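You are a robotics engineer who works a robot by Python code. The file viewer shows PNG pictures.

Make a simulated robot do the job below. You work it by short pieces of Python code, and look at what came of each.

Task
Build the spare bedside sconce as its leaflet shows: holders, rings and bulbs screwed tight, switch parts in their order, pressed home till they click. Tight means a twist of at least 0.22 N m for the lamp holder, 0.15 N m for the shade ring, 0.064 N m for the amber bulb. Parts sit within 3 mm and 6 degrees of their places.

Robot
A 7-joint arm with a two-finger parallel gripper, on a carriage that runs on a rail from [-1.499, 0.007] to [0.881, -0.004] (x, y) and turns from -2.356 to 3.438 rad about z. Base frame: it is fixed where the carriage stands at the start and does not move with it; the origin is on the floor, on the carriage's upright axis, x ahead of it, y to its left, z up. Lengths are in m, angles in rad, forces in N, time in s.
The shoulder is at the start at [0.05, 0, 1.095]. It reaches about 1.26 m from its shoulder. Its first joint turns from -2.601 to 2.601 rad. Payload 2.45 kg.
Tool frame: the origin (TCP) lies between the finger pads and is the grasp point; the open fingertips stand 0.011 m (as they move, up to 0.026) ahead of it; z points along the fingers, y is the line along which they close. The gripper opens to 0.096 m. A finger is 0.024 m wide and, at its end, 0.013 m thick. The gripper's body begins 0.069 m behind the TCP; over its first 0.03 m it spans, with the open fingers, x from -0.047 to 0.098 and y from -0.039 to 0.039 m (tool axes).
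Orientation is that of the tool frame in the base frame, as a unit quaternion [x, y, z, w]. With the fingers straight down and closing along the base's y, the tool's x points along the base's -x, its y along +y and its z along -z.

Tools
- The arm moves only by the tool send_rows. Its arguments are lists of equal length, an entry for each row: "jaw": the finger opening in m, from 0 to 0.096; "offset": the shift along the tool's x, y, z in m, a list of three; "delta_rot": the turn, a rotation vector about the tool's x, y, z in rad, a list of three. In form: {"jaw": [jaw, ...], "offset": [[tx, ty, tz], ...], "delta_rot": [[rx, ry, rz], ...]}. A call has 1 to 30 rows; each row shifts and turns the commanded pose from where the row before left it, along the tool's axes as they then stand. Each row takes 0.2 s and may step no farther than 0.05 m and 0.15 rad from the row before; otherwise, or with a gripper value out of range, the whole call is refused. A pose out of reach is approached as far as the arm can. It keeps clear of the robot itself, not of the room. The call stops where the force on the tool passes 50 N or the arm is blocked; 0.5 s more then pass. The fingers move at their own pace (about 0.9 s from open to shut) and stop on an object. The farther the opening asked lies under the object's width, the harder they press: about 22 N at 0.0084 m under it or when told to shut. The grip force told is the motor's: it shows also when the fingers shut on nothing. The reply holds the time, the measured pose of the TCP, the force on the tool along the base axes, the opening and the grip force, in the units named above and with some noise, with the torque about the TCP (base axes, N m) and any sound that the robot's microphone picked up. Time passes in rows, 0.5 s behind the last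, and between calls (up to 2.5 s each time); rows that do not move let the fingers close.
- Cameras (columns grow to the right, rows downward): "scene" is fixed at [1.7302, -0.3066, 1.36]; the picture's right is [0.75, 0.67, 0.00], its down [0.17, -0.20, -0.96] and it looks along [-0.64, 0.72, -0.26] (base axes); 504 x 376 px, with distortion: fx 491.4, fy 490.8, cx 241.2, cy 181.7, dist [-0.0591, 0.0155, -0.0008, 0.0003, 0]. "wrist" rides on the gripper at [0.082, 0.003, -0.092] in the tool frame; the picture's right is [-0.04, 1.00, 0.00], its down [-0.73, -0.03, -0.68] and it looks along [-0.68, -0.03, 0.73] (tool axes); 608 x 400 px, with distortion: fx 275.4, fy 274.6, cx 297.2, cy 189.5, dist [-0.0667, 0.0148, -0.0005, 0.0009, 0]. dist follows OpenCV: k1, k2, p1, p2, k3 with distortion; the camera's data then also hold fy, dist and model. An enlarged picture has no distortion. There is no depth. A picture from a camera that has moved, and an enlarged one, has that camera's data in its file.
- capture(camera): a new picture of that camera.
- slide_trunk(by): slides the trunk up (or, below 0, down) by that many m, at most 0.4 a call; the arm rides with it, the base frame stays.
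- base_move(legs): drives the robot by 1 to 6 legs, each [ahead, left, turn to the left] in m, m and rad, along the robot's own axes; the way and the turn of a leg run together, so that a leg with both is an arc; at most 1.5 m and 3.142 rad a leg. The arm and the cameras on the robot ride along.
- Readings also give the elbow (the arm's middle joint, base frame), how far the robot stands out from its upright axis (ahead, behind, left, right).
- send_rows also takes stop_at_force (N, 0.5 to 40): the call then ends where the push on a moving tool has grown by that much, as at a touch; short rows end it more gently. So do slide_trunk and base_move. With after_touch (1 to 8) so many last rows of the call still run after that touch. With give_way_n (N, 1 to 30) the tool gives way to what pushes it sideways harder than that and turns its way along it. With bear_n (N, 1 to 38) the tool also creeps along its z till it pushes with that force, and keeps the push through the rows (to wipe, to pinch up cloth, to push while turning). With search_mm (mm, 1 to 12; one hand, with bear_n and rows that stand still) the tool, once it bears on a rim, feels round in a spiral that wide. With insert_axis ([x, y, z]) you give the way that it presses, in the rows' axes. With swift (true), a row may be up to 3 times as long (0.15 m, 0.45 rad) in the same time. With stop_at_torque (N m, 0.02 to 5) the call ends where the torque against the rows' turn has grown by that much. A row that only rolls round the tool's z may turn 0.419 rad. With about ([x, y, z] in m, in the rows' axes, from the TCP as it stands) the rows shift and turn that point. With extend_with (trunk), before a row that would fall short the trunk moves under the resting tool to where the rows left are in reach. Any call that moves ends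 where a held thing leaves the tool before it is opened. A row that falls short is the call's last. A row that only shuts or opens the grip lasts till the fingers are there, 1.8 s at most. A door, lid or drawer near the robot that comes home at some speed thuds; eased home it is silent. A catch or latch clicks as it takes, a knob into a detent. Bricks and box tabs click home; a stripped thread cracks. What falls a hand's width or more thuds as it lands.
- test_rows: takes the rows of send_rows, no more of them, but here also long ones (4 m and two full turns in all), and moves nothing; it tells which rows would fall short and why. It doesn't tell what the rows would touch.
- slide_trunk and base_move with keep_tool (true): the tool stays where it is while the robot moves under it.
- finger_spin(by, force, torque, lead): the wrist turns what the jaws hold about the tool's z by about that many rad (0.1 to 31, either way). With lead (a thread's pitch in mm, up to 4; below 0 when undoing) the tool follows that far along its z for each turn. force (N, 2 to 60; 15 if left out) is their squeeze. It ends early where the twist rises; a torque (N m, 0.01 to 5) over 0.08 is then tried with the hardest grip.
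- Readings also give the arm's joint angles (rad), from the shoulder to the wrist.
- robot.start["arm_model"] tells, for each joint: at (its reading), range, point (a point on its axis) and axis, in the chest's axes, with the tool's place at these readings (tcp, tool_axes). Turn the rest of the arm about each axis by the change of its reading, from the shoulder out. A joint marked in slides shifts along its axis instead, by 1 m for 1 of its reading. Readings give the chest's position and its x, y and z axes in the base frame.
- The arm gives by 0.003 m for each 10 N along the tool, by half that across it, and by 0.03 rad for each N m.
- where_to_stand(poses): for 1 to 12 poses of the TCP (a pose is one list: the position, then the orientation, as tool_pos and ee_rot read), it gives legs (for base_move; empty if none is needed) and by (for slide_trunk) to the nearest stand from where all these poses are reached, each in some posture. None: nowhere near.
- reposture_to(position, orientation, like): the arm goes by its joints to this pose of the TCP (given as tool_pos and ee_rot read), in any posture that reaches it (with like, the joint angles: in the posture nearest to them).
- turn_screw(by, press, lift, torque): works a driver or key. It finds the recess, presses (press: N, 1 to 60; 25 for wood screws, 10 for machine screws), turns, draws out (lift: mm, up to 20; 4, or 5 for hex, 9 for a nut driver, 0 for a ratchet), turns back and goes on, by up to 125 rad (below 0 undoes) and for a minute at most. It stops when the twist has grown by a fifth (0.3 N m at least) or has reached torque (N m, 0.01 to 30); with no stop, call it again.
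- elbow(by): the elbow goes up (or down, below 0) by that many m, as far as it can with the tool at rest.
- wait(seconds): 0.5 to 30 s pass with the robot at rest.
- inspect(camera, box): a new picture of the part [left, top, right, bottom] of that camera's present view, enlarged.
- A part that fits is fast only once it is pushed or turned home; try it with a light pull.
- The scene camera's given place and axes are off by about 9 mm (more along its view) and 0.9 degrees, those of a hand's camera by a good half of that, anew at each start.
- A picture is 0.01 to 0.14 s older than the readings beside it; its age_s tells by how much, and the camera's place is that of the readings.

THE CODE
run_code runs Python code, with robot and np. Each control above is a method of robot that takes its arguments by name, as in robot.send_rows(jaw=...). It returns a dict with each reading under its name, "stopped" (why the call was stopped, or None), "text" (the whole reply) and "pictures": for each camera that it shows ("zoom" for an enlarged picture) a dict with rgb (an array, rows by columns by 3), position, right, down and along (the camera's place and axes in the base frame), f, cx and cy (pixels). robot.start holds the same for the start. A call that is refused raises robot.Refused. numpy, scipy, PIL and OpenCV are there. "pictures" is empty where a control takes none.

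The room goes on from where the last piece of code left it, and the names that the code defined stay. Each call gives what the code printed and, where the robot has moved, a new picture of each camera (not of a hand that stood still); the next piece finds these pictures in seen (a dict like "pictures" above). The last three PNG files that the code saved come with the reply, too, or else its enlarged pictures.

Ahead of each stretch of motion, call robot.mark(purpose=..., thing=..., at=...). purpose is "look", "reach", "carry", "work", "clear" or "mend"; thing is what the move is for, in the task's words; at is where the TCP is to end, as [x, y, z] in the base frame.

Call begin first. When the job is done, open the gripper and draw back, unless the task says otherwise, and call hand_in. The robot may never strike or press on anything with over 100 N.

Request:
begin()

```text
The code runs in /workdir/runs/start0.
time: 0.0
tool_pos: [0.5277, 0.5491, 1.1717]
ee_rot: [0.001, 1.0, 0.0, 0.0]
force: [-1.1, 0.0, 0.7]
ft_torque: [0.0, -0.01, 0.04]
opening: 0.096
gripper_force: 0.0
joint angles: [-0.855, 1.955, 0.173, 0.152, 0.0, -1.955, 0.855]
elbow: [0.4663, 0.4788, 1.3514]
trunk travel left (down, up): [-0.6, 0.11]
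robot x, y, heading: [-0.0012, -0.0015, 0.002]
stands out: [1.092, 1.709, 0.618, 0.219]
chest position: [0.0006, 0.0002, 1.0956]
chest axes: [[1.0, 0.0, 0.0], [0.0, 1.0, 0.0], [0.0, 0.0, 1.0]]
at 0 s; pictures: scene, wrist
```

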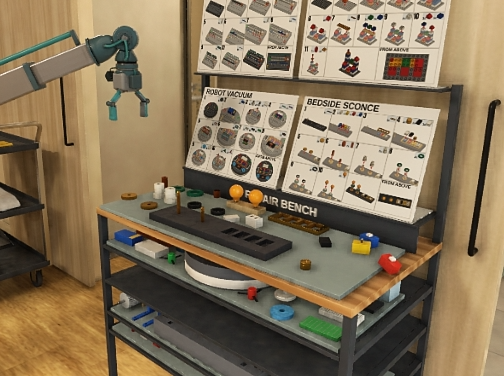

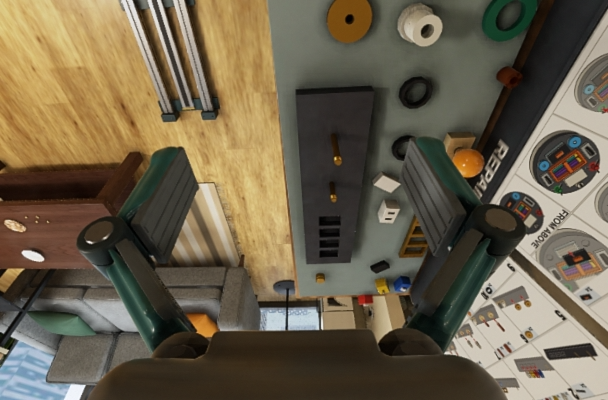

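```python
from PIL import Image
import json
print(robot.start.keys())
for k,v in robot.start.items():
    if k not in('pictures',): print(k, v)
for c,p in robot.start['pictures'].items():
    print(c,{k:v for k,v in p.items() if k!='rgb'})
def save(p,name):
    Image.fromarray(p['rgb']).save(name)
r=robot.inspect(camera='scene',box=[280,90,445,225])
print(r['text'])
z=r['pictures']['zoom']; print({k:v for k,v in z.items() if k!='rgb'}, z['rgb'].shape)
save(z,'leaf.png')
```

```text
dict_keys(['stopped', 'text', 'time', 'tool_pos', 'ee_rot', 'force', 'ft_torque', 'opening', 'gripper_force', 'joint angles', 'elbow', 'trunk travel left (down, up)', 'robot x, y, heading', 'stands out', 'chest position', 'chest axes', 'pictures', 'arm_model'])
stopped None
text time: 0.0
tool_pos: [0.5277, 0.5491, 1.1717]
ee_rot: [0.001, 1.0, 0.0, 0.0]
force: [-1.1, 0.0, 0.7]
ft_torque: [0.0, -0.01, 0.04]
opening: 0.096
gripper_force: 0.0
joint angles: [-0.855, 1.955, 0.173, 0.152, 0.0, -1.955, 0.855]
elbow: [0.4663, 0.4788, 1.3514]
trunk travel left (down, up): [-0.6, 0.11]
robot x, y, heading: [-0.0012, -0.0015, 0.002]
stands out: [1.092, 1.709, 0.618, 0.219]
chest position: [0.0006, 0.0002, 1.0956]
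chest axes: [[1.0, 0.0, 0.0], [0.0, 1.0, 0.0], [0.0, 0.0, 1.0]]
time 0.0
tool_pos [0.5277, 0.5491, 1.1717]
ee_rot [0.001, 1.0, 0.0, 0.0]
force [-1.1, 0.0, 0.7]
ft_torque [0.0, -0.01, 0.04]
opening 0.096
gripper_force 0.0
joint angles [-0.855, 1.955, 0.173, 0.152, 0.0, -1.955, 0.855]
elbow [0.4663, 0.4788, 1.3514]
trunk travel left (down, up) [-0.6, 0.11]
robot x, y, heading [-0.0012, -0.0015, 0.002]
stands out [1.092, 1.709, 0.618, 0.219]
chest position [0.0006, 0.0002, 1.0956]
chest axes [[1.0, 0.0, 0.0], [0.0, 1.0, 0.0], [0.0, 0.0, 1.0]]
arm_model {'at': [-0.85521, 1.95494, 0.17226, 0.15219, 0.0, -1.95494, 0.85521], 'range': [[-2.56563, 2.56563], [0.66323, 2.40855], [0.0, 0.29671], [0.0, 0.29671], [-2.86234, 2.86234], [-2.00713, 2.00713], [-3.00197, 3.00197]], 'point': [[0.05, 0.0, -0.13], [0.05, 0.0, 0.0], [0.3616, 0.3584, 0.192], [0.4663, 0.4788, 0.2565], [0.4663, 0.4788, 0.2565], [0.5271, 0.5488, 0.294], [0.5272, 0.5488, 0.229]], 'axis': [[0.0, 0.0, -1.0], [0.7547, -0.6561, 0.0], [0.6083, 0.6997, 0.3748], [0.6083, 0.6997, 0.3748], [0.6083, 0.6997, 0.3748], [0.7546, -0.6561, 0.0001], [0.0, -0.0001, -1.0]], 'slides': [False, False, True, True, False, False, False], 'tcp': [0.5272, 0.5488, 0.0774], 'tool_axes': [[-1.0, 0.0, 0.0], [0.0, 1.0, -0.0001], [0.0, -0.0001, -1.0]]}
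scene {'position': array([ 1.7302, -0.3066,  1.36  ]), 'right': array([0.7467, 0.6652, 0.    ]), 'down': array([ 0.1747, -0.1961, -0.9649]), 'along': array([-0.6418,  0.7205, -0.2627]), 'f': 491.4, 'cx': 241.2, 'cy': 181.7, 'fy': 490.8, 'dist': array([-0.0591,  0.0155, -0.0008,  0.0003,  0.    ]), 'model': 'radial', 'age_s': 0.053}
wrist {'position': array([0.4457, 0.5519, 1.2638]), 'right': array([ 0.0409,  0.9992, -0.    ]), 'down': array([ 0.7329, -0.0301,  0.6796]), 'along': array([ 0.6791, -0.0278, -0.7335]), 'f': 275.4, 'cx': 297.2, 'cy': 189.5, 'fy': 274.6, 'dist': array([-0.0667,  0.0148, -0.0005,  0.0009,  0.    ]), 'model': 'radial', 'age_s': 0.027}
2.76 times; it has an f, cx and cy of its own
{'position': array([ 1.7302, -0.3066,  1.36  ]), 'right': array([0.7467, 0.6652, 0.    ]), 'down': array([ 0.1747, -0.1961, -0.9649]), 'along': array([-0.6418,  0.7205, -0.2627]), 'f': 1354.1, 'cx': -85.4, 'cy': 255.5, 'age_s': 0.053} (376, 504, 3)
at 0 s; pictures: leaf.png
```

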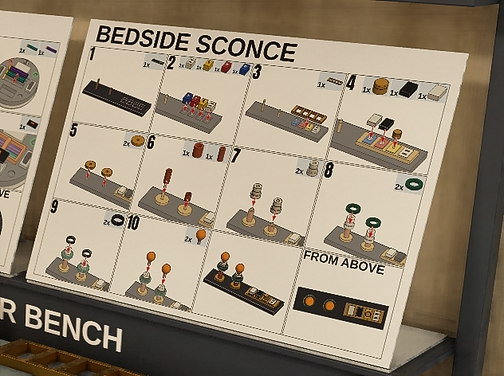

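```python
import cv2
def zoom(cam,box,name=None,up=2):
    r=robot.inspect(camera=cam,box=[int(b) for b in box])
    z=r['pictures']['zoom']
    if name:
        im=Image.fromarray(z['rgb'])
        if up!=1: im=im.resize((im.width*up,im.height*up),Image.LANCZOS)
        im.save(name)
    return z
zoom('scene',[295,100,375,160],'l1.png');
zoom('scene',[355,105,435,165],'l2.png');
zoom('scene',[285,130,365,190],'l3.png');
```

```text
at 0 s; pictures: l1.png, l2.png, l3.png
```

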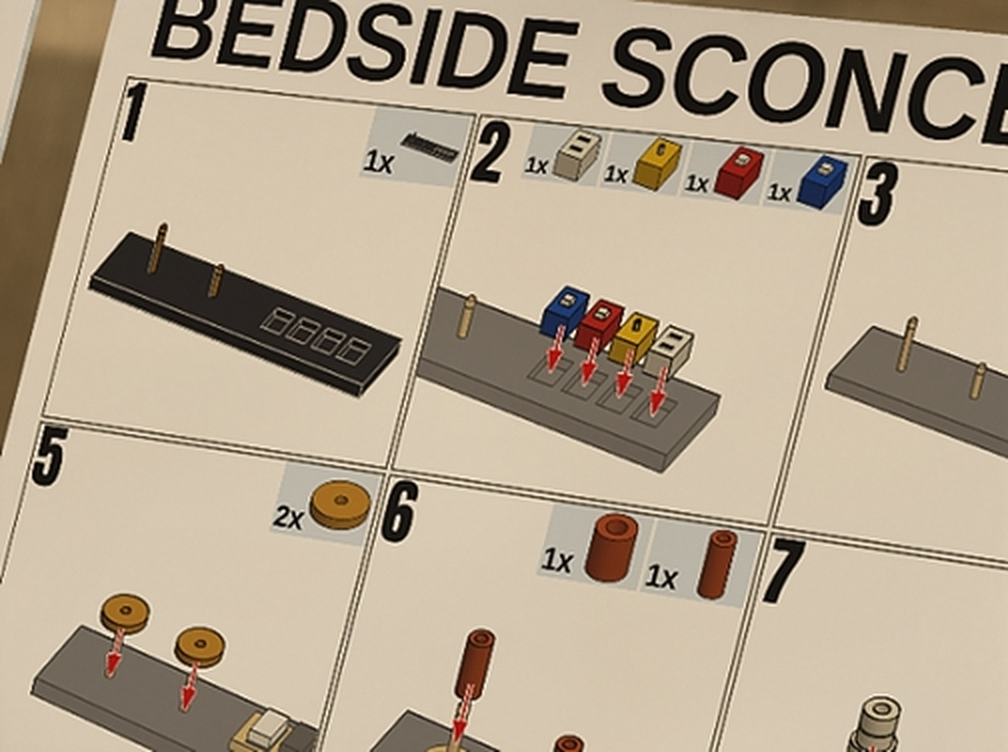

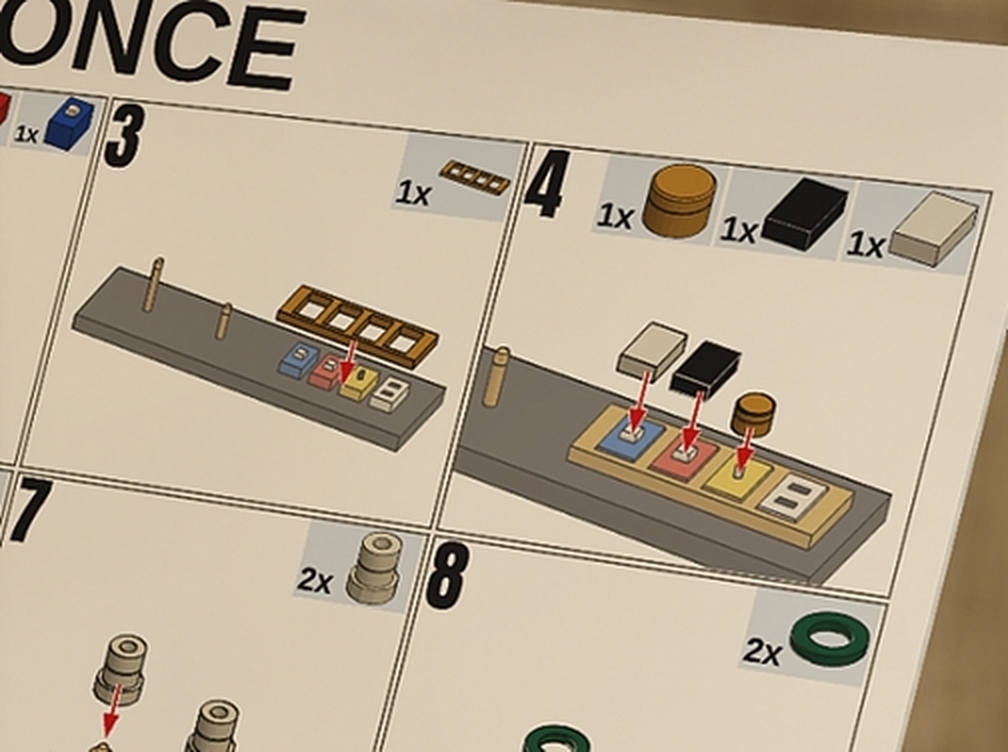

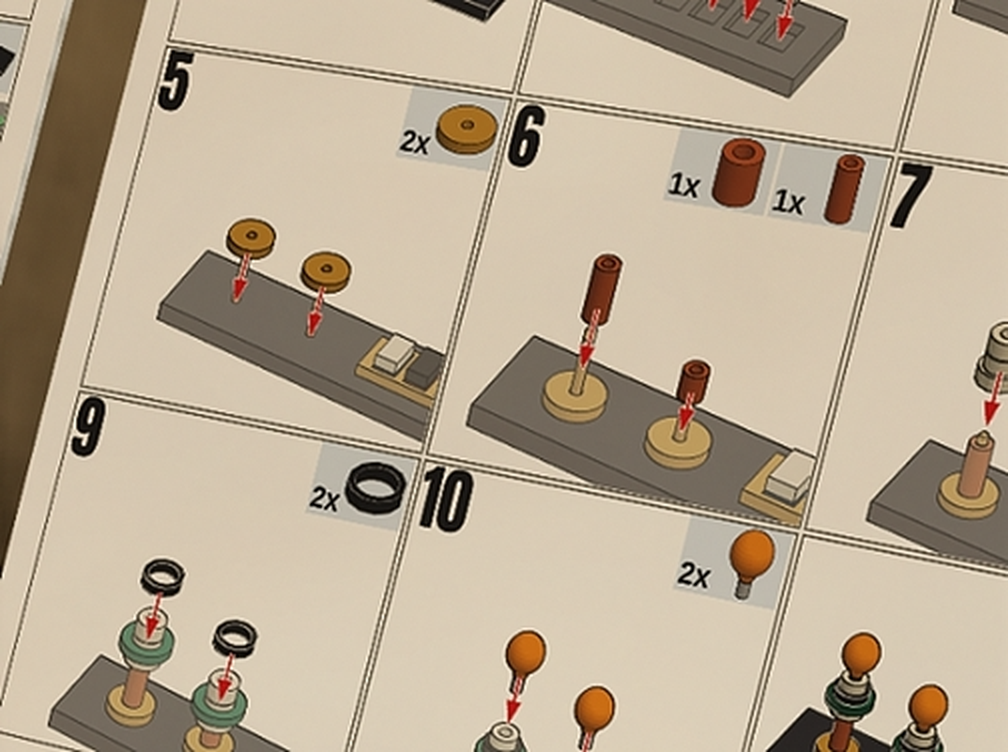

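```python
zoom('scene',[345,135,425,195],'l1.png');
zoom('scene',[280,155,360,215],'l2.png');
zoom('scene',[340,165,420,225],'l3.png');
```

```text
at 0 s; pictures: l1.png, l2.png, l3.png
```

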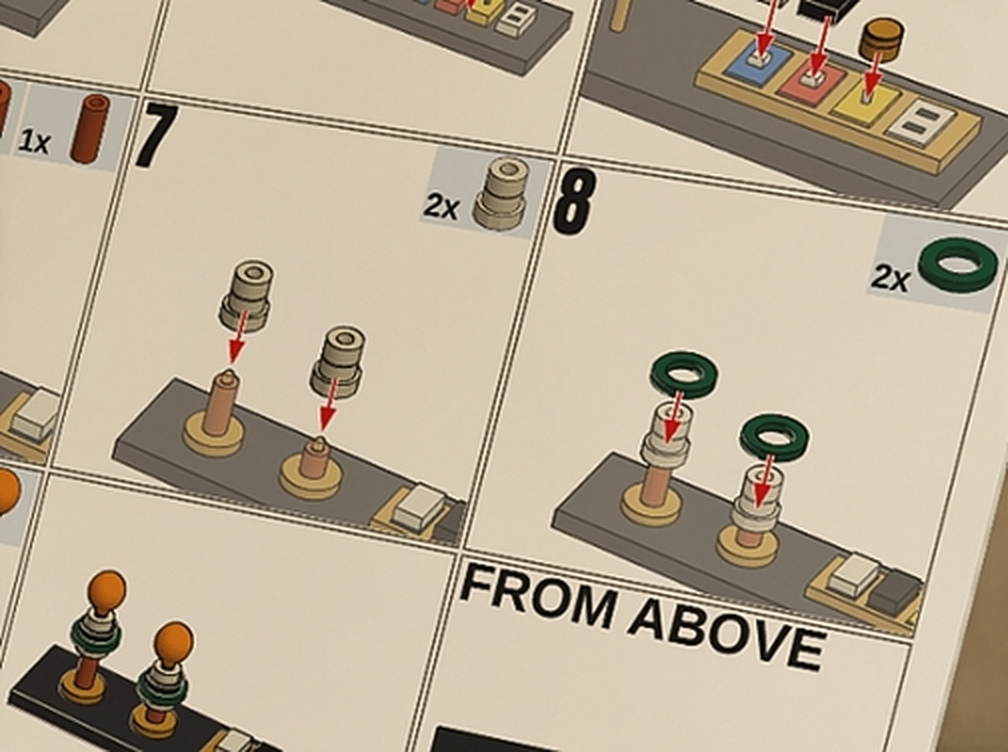

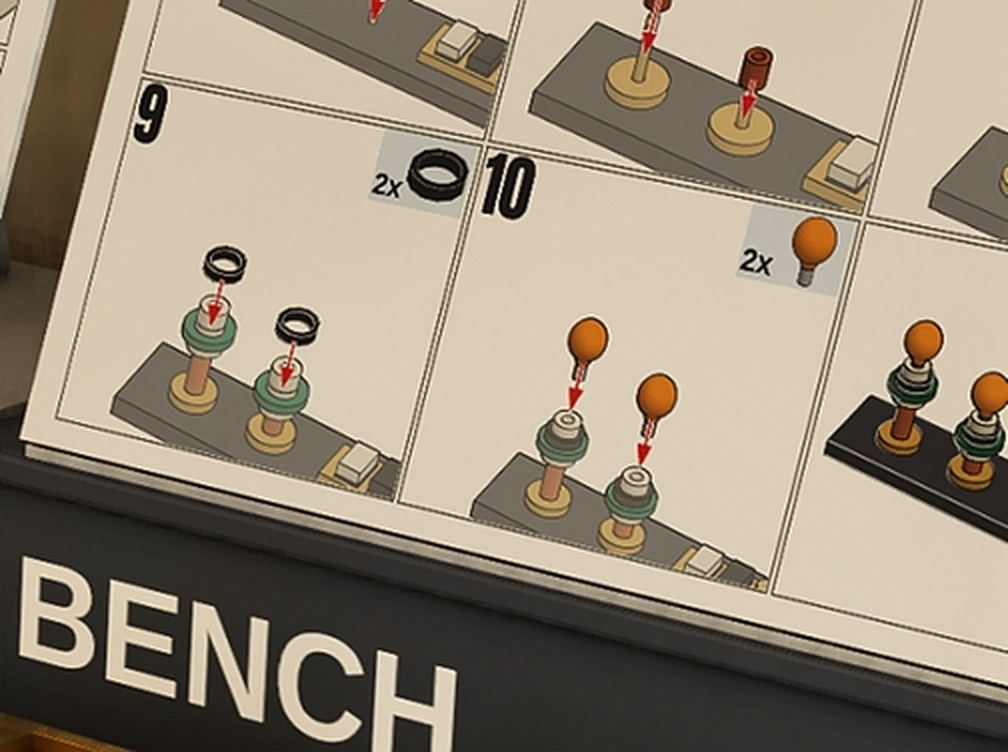

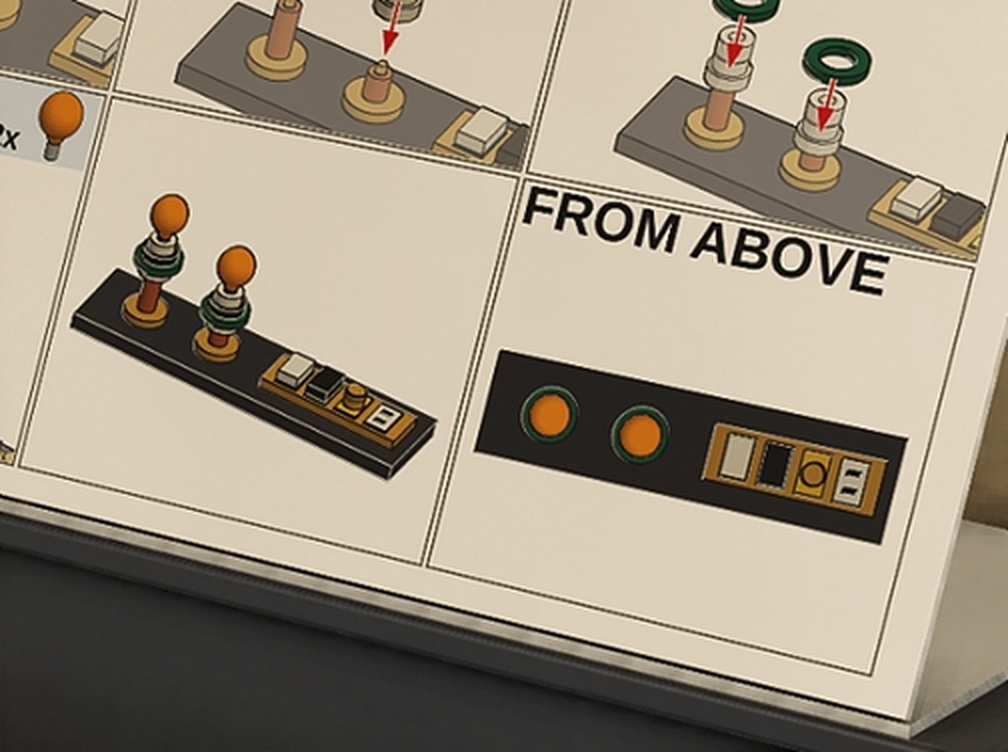

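```python
zoom('scene',[110,165,220,247],'l1.png');
zoom('scene',[200,175,310,257],'l2.png');
zoom('scene',[295,210,405,292],'l3.png');
```

```text
at 0 s; pictures: l1.png, l2.png, l3.png
```

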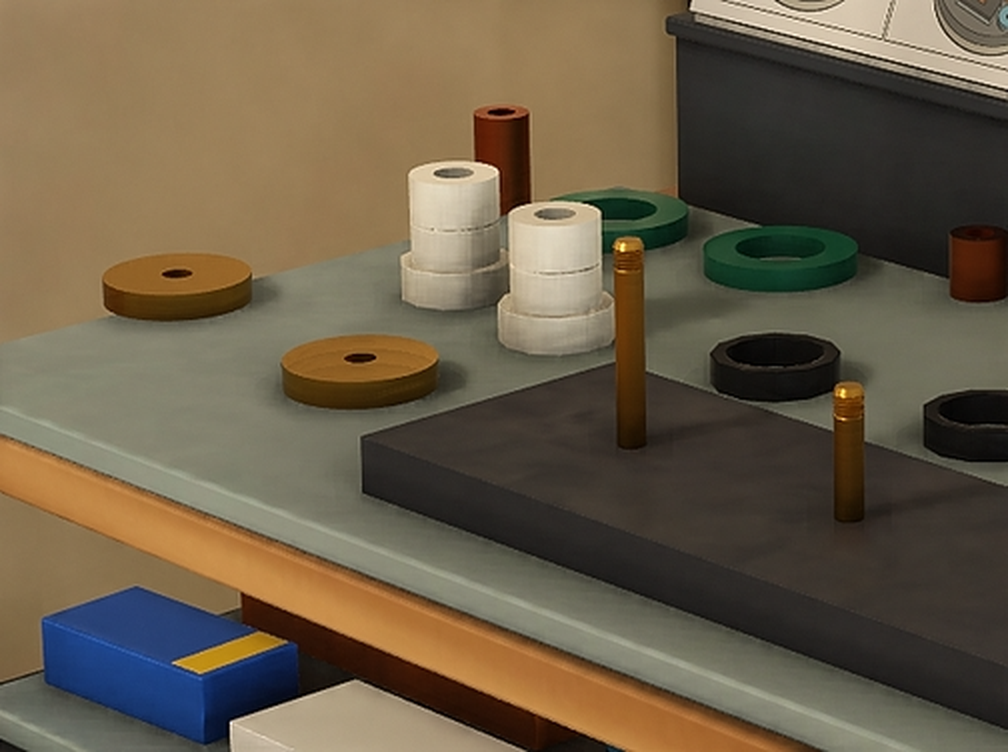

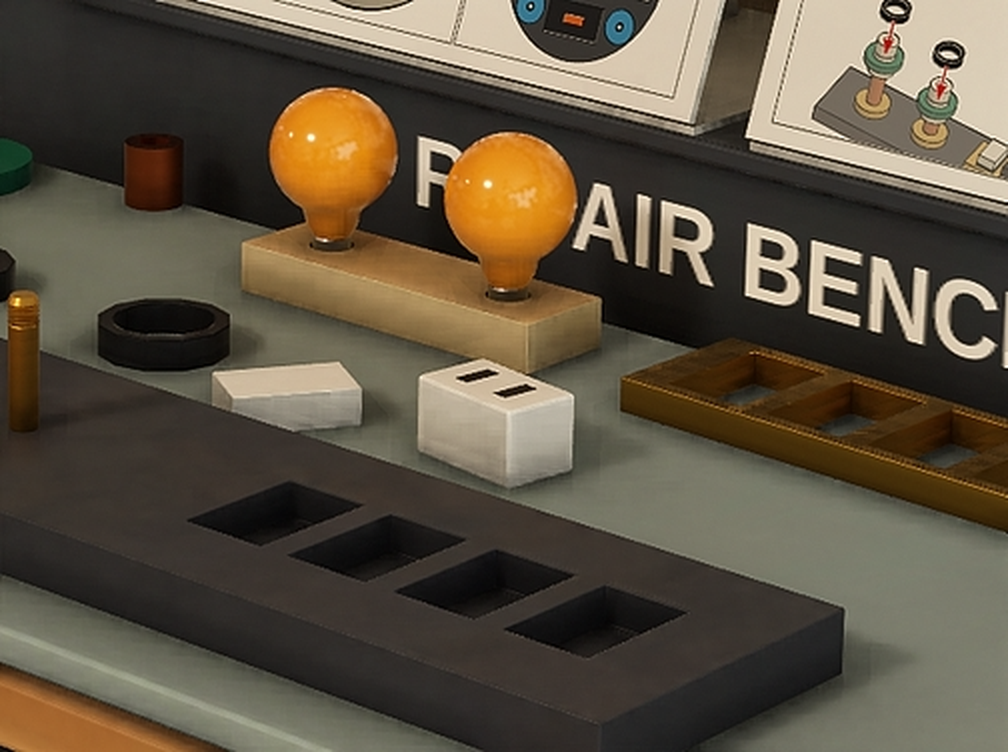

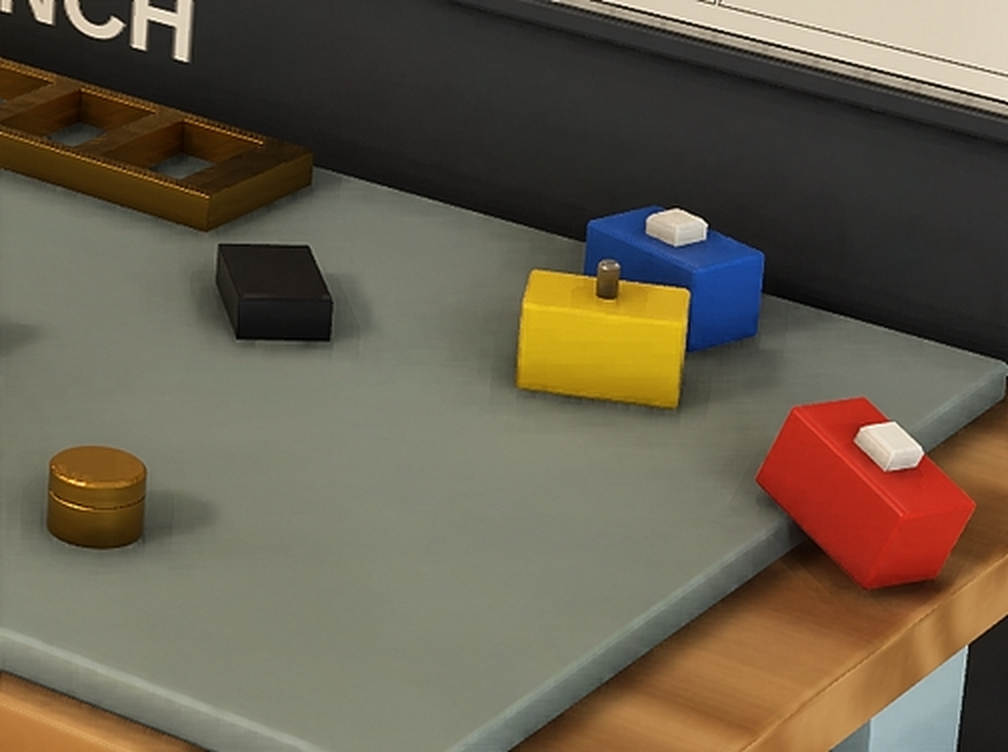

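```python
Z={}
Z['w0a']=zoom('wrist',[280,0,480,132],'l1.png');
Z['w0b']=zoom('wrist',[280,110,480,242],'l2.png');
Z['w0c']=zoom('wrist',[290,200,440,300],'l3.png');
for k in Z: print(k,{a:b for a,b in Z[k].items() if a!='rgb'},Z[k]['rgb'].shape)
```

```text
w0a {'position': array([0.4457, 0.5519, 1.2638]), 'right': array([ 0.0409,  0.9992, -0.    ]), 'down': array([ 0.7329, -0.0301,  0.6796]), 'along': array([ 0.6791, -0.0278, -0.7335]), 'f': 768.9, 'cx': 60.5, 'cy': 558.2, 'age_s': 0.027} (397, 608, 3)
w0b {'position': array([0.4457, 0.5519, 1.2638]), 'right': array([ 0.0409,  0.9992, -0.    ]), 'down': array([ 0.7329, -0.0301,  0.6796]), 'along': array([ 0.6791, -0.0278, -0.7335]), 'f': 800.3, 'cx': 55.1, 'cy': 238.9, 'age_s': 0.027} (397, 608, 3)
w0c {'position': array([0.4457, 0.5519, 1.2638]), 'right': array([ 0.0409,  0.9992, -0.    ]), 'down': array([ 0.7329, -0.0301,  0.6796]), 'along': array([ 0.6791, -0.0278, -0.7335]), 'f': 1056.6, 'cx': 36.8, 'cy': -40.4, 'age_s': 0.027} (397, 608, 3)
at 0 s; pictures: l1.png, l2.png, l3.png
```

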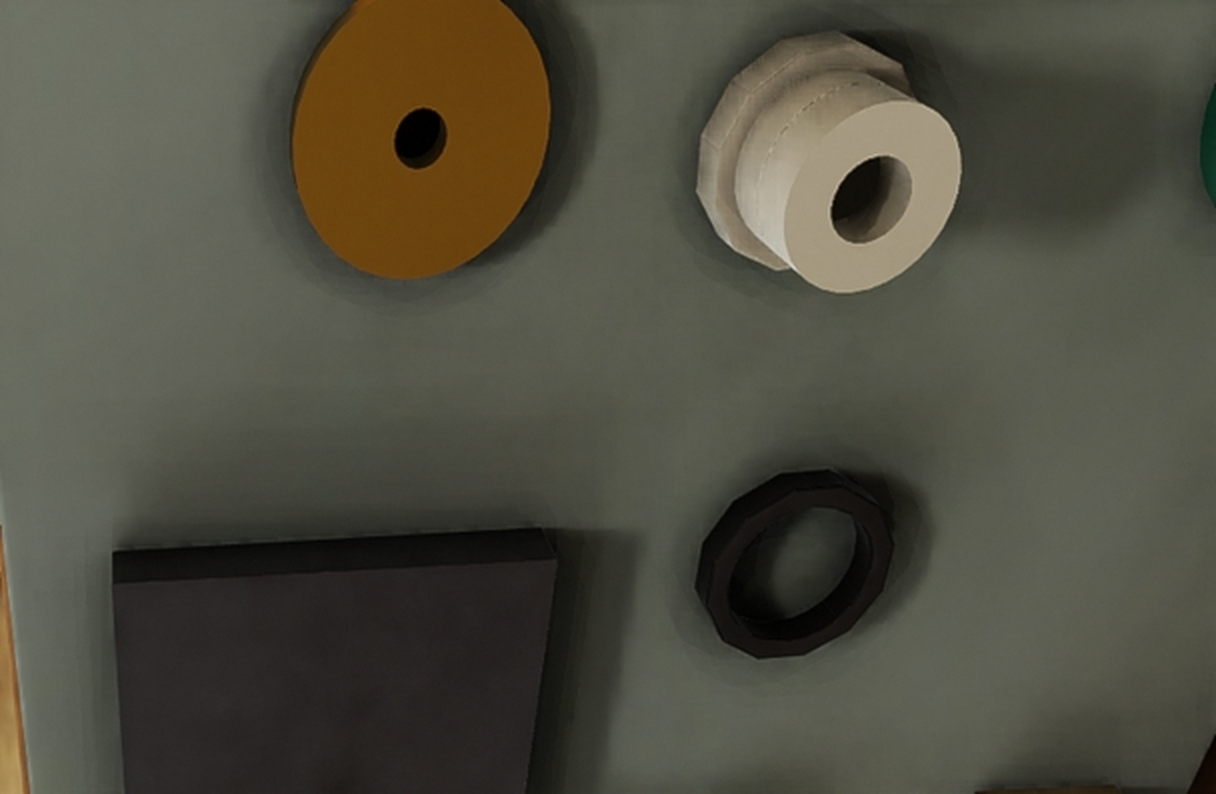

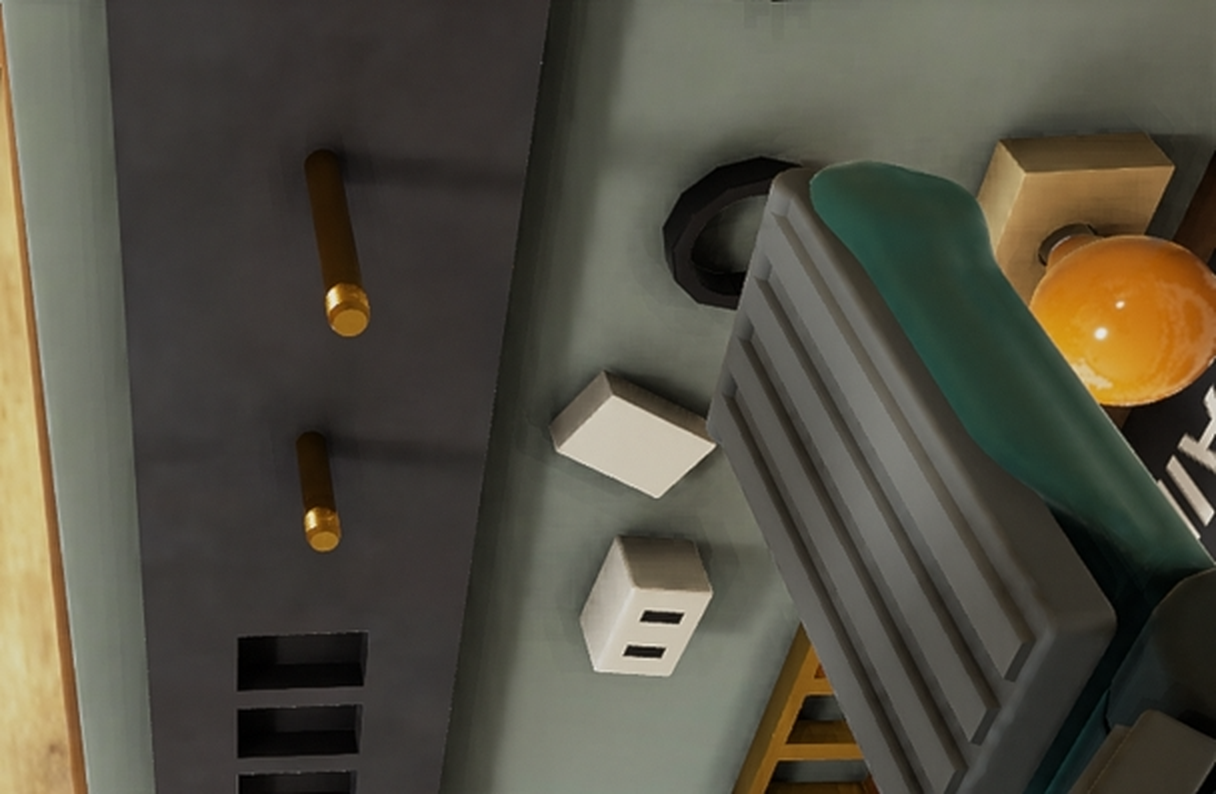

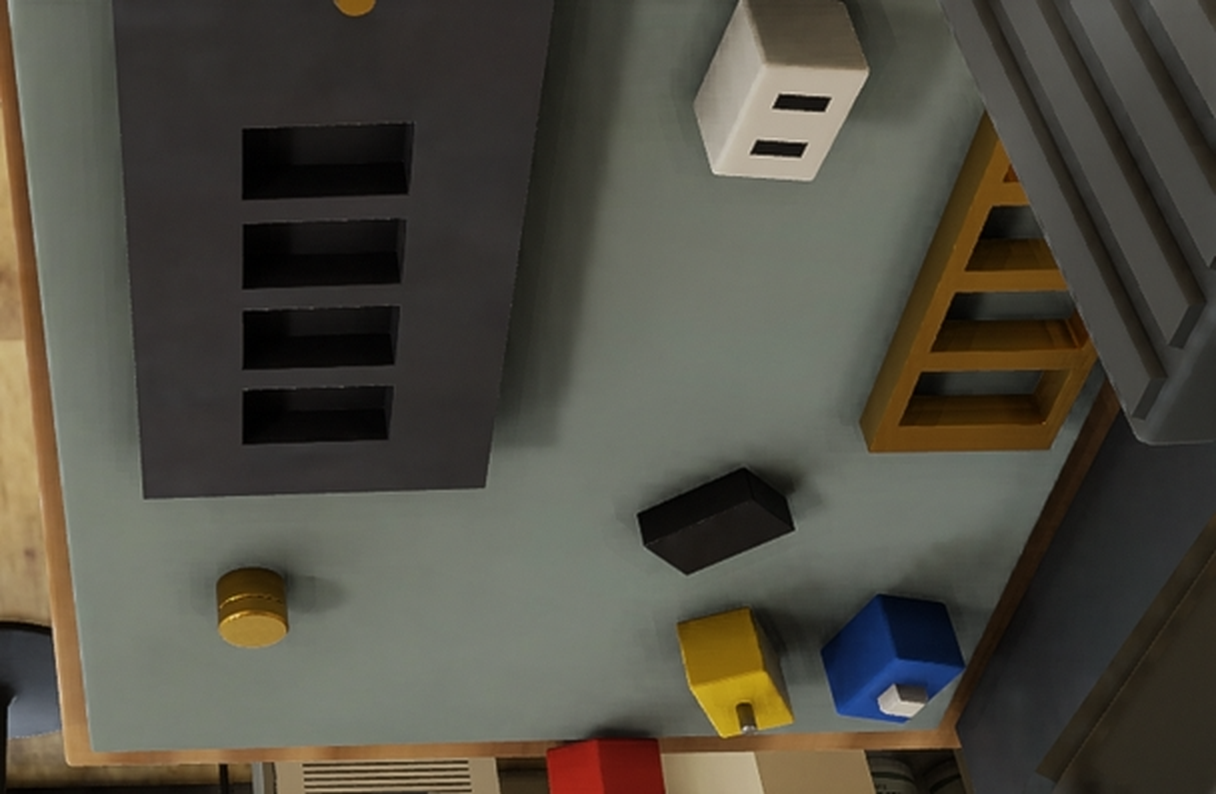

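```python
import time, pickle
from scipy.spatial.transform import Rotation as Rot
from scipy.optimize import least_squares
from PIL import ImageDraw
np.set_printoptions(precision=4,suppress=True,linewidth=160)
BASE={'scene':robot.start['pictures']['scene'],'wrist':robot.start['pictures']['wrist']}
def mosaic(cam,box,s=4):
    """undistorted pinhole picture; box in raw pixels"""
    b=BASE[cam]; H,W=b['rgb'].shape[:2]
    l,t,r,bt=box
    tw,th=W/s*0.86,H/s*0.86
    nx=max(1,int(np.ceil((r-l)/tw))); ny=max(1,int(np.ceil((bt-t)/th)))
    tiles=[]
    for j in range(ny):
        for i in range(nx):
            cx=l+(i+.5)*(r-l)/nx; cy=t+(j+.5)*(bt-t)/ny
            w2,h2=W/s/2,H/s/2
            cx=np.clip(cx,w2,W-w2); cy=np.clip(cy,h2,H-h2)
            z=robot.inspect(camera=cam,box=[int(round(cx-w2)),int(round(cy-h2)),int(round(cx+w2)),int(round(cy+h2))])['pictures']['zoom']
            tiles.append(z)
    K=np.array([[b['f'],0,b['cx']],[0,b['fy'],b['cy']],[0,0,1]])
    cs=np.array([[l,t],[r,t],[l,bt],[r,bt],[(l+r)/2,t],[(l+r)/2,bt],[l,(t+bt)/2],[r,(t+bt)/2]],float).reshape(-1,1,2)
    n=cv2.undistortPoints(cs,K,b['dist']).reshape(-1,2)
    f=b['f']*s
    x0,y0=n.min(0); x1,y1=n.max(0)
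    Wm,Hm=int((x1-x0)*f),int((y1-y0)*f)
    cx,cy=-x0*f,-y0*f
    acc=np.zeros((Hm,Wm,3),np.float32); wt=np.zeros((Hm,Wm),np.float32)
    for z in tiles:
        k=f/z['f']
        M=np.array([[k,0,cx-k*z['cx']],[0,k,cy-k*z['cy']]])
        h,w=z['rgb'].shape[:2]
        wx=np.minimum(np.arange(w),np.arange(w)[::-1]).astype(np.float32); wy=np.minimum(np.arange(h),np.arange(h)[::-1]).astype(np.float32)
        ww=np.clip(np.minimum(wx[None,:],wy[:,None])-1,0,30)**2
        wi=cv2.warpAffine(ww,M,(Wm,Hm),flags=cv2.INTER_LINEAR)
        im=cv2.warpAffine(z['rgb'].astype(np.float32),M,(Wm,Hm),flags=cv2.INTER_CUBIC,borderMode=cv2.BORDER_REPLICATE)
        acc+=im*wi[...,None]; wt+=wi
    rgb=np.clip(acc/np.maximum(wt,1e-6)[...,None],0,255).astype(np.uint8)
    z=tiles[0]
    return dict(rgb=rgb,position=z['position'],right=z['right'],down=z['down'],along=z['along'],f=f,cx=cx,cy=cy,cam=cam)
t0=time.time()
P={}
P['s0']=mosaic('scene',[95,165,415,305],6)
print(time.time()-t0,P['s0']['rgb'].shape)
P['w0']=mosaic('wrist',[260,0,560,310],4)
print(time.time()-t0,P['w0']['rgb'].shape)
save(P['s0'],'a.png'); save(P['w0'],'b.png')
```

```text
10.590357303619385 (850, 1939, 3)
20.82036542892456 (1327, 1277, 3)
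at 0 s; pictures: a.png, b.png
```

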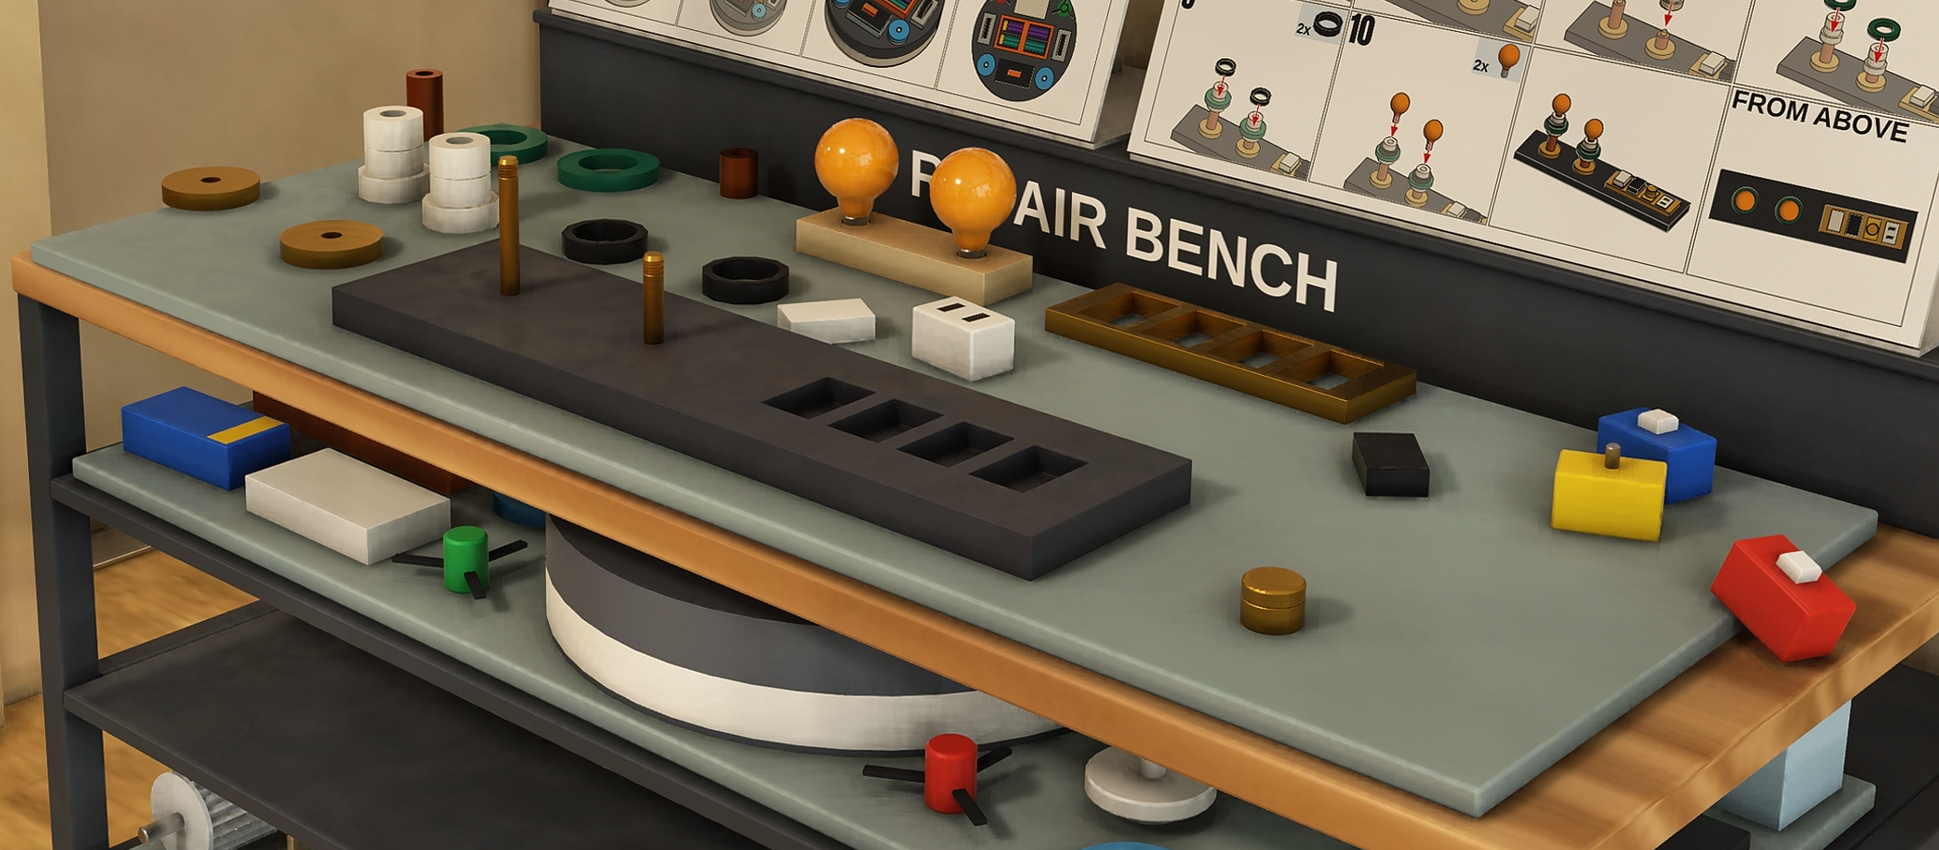

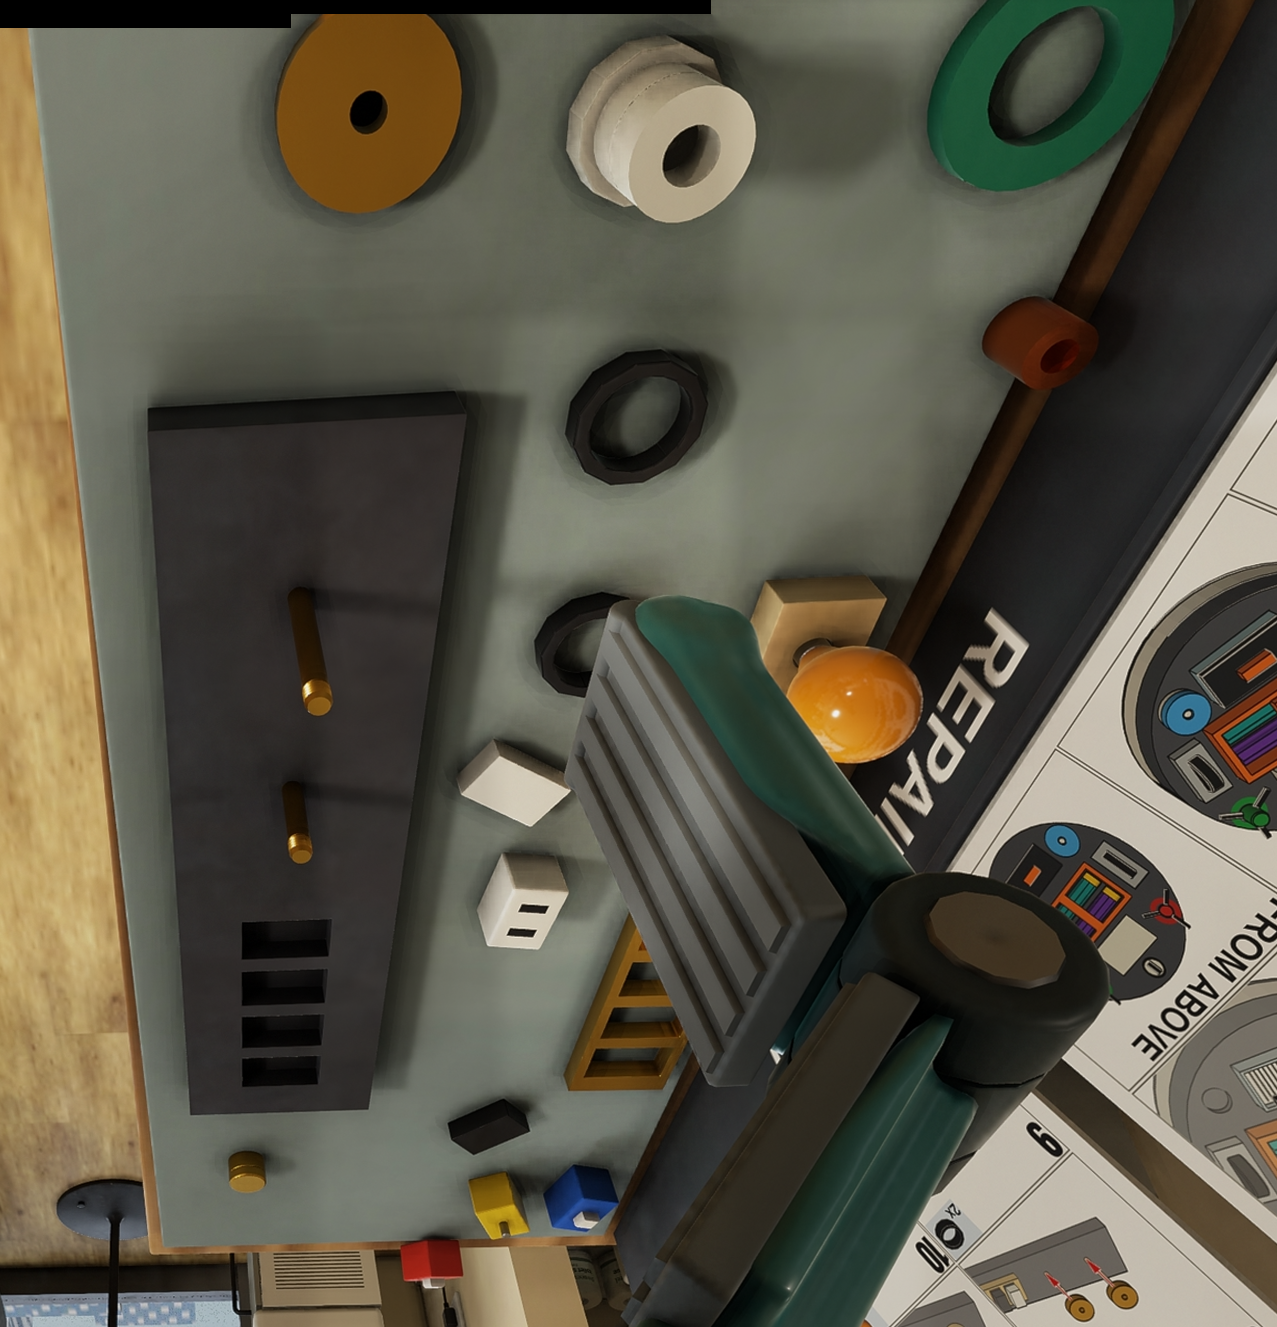

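```python
def camR(p): 
    R=np.array([p['right'],p['down'],p['along']]).T
    U,S,Vt=np.linalg.svd(R); return U@Vt
def ray(p,u,v):
    d=camR(p)@np.array([(u-p['cx'])/p['f'],(v-p['cy'])/p['f'],1.]); return np.array(p['position'],float),d/np.linalg.norm(d)
def proj(p,X):
    X=np.atleast_2d(X); c=(X-p['position'])@camR(p)
    return np.squeeze(np.stack([p['cx']+p['f']*c[:,0]/c[:,2],p['cy']+p['f']*c[:,1]/c[:,2]],1))
def tri(obs):
    A=np.zeros((3,3));b=np.zeros(3);rs=[]
    for p,u,v in obs:
        o,d=ray(p,u,v); M=np.eye(3)-np.outer(d,d); A+=M; b+=M@o; rs.append((o,M))
    X=np.linalg.solve(A,b)
    return X,[float(np.linalg.norm(M@(X-o))) for o,M in rs]
def onz(p,u,v,z):
    o,d=ray(p,u,v); return o+d*(z-o[2])/d[2]
C0={'pl00':((333,289),(149,431)),'pl01':((513,240),(467,413)),'pl10':((1031,537),(191,1114)),'pl11':((1191,460),(368,1108)),
'studT':((508,159),(318,703)),'studS':((653,255),(300,855)),'k1_00':((762,401),(242,922)),'k1_01':((827,377),(331,920)),'k1_11':((871,391),(328,955)),'k1_10':((806,417),(242,959)),
'k4_00':((971,472),(243,1058)),'k4_11':((1088,463),(317,1084)),'k4_10':((1023,492),(243,1086)),'k4_01':((1036,446),(319,1056)),
'disc':((331,235),(368,112)),'holder':((460,140),(691,155)),'knob':((1273,579),(247,1179)),'yshaft':((1612,446),(505,1235)),
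'tubeS':((739,153),(1060,355)),'bulb1':((857,160),(854,703)),'blue':((1658,416),(587,1221)),'fr10':((1347,402),(572,1089)),'blk00':((797,220),(782,603)),'mat10':((1479,792),(163,1246))}
for k,(a,b) in C0.items():
    X,e=tri([(P['s0'],*a),(P['w0'],*b)]); print(k,X,np.round(np.array(e)*1000,1))
```

```text
pl00 [0.6096 0.5427 0.8885] [0.9 0.9]
pl01 [0.6105 0.6563 0.8856] [1.5 1.5]
pl10 [1.05  0.548 0.885] [3.4 3.4]
pl11 [1.0483 0.658  0.8843] [3.4 3.4]
studT [0.6793 0.5986 0.9569] [1. 1.]
studS [0.7798 0.5993 0.9303] [1.8 1.8]
k1_00 [0.8705 0.5781 0.8871] [2. 2.]
k1_01 [0.8698 0.6227 0.8867] [3.2 3.2]
k1_11 [0.8969 0.6228 0.887 ] [3.4 3.4]
k1_10 [0.8985 0.5779 0.8875] [2.8 2.8]
k4_00 [0.9908 0.5801 0.8861] [2.5 2.5]
k4_11 [1.0192 0.6245 0.8853] [3.6 3.6]
k4_10 [1.0195 0.5801 0.8857] [3.2 3.2]
k4_01 [0.9908 0.6242 0.8852] [3.2 3.2]
disc [0.5179 0.6123 0.88  ] [0.7 0.7]
holder [0.5251 0.697  0.9159] [0.7 0.7]
knob [1.1399 0.5853 0.8809] [2.6 2.6]
yshaft [1.1892 0.7633 0.898 ] [4.4 4.4]
tubeS [0.5941 0.8454 0.8908] [2.2 2.2]
bulb1 [0.7157 0.8119 0.9183] [2.7 2.7]
blue [1.1813 0.8195 0.893 ] [4.3 4.3]
fr10 [1.0453 0.7846 0.8748] [4.6 4.6]
blk00 [0.6914 0.7904 0.8842] [2.2 2.2]
mat10 [1.2708 0.5226 0.8627] [3.9 3.9]
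at 0 s; pictures: none, as the robot has not moved
```

```python
for i in range(3):
    r=robot.capture(camera='wrist'); print(r.keys(), r['text']); p=r['pictures']['wrist']; print(p['position'],p['right'],p['along'],p['age_s'])
P['sg0']=mosaic('scene',[70,15,180,130],6); save(P['sg0'],'a.png')
P['wf0']=mosaic('wrist',[60,120,550,380],3); save(P['wf0'],'b.png')
print(P['wf0']['rgb'].shape, P['sg0']['rgb'].shape)
print(proj(P['sg0'],[0.5277,0.5491,1.1717]), proj(P['wf0'],[0.5277,0.5491,1.1717]))
```

```text
dict_keys(['stopped', 'text', 'taken', 'pictures']) taken
[0.4457 0.5519 1.2638] [ 0.0409  0.9992 -0.    ] [ 0.6791 -0.0278 -0.7335] 0.027
dict_keys(['stopped', 'text', 'taken', 'pictures']) taken
[0.4457 0.5519 1.2638] [ 0.0409  0.9992 -0.    ] [ 0.6791 -0.0278 -0.7335] 0.027
dict_keys(['stopped', 'text', 'taken', 'pictures']) taken
[0.4457 0.5519 1.2638] [ 0.0409  0.9992 -0.    ] [ 0.6791 -0.0278 -0.7335] 0.027
(834, 1574, 3) (703, 673, 3)
[366.9553 611.7202] [767.548  203.5082]
at 0 s; pictures: a.png, b.png
```

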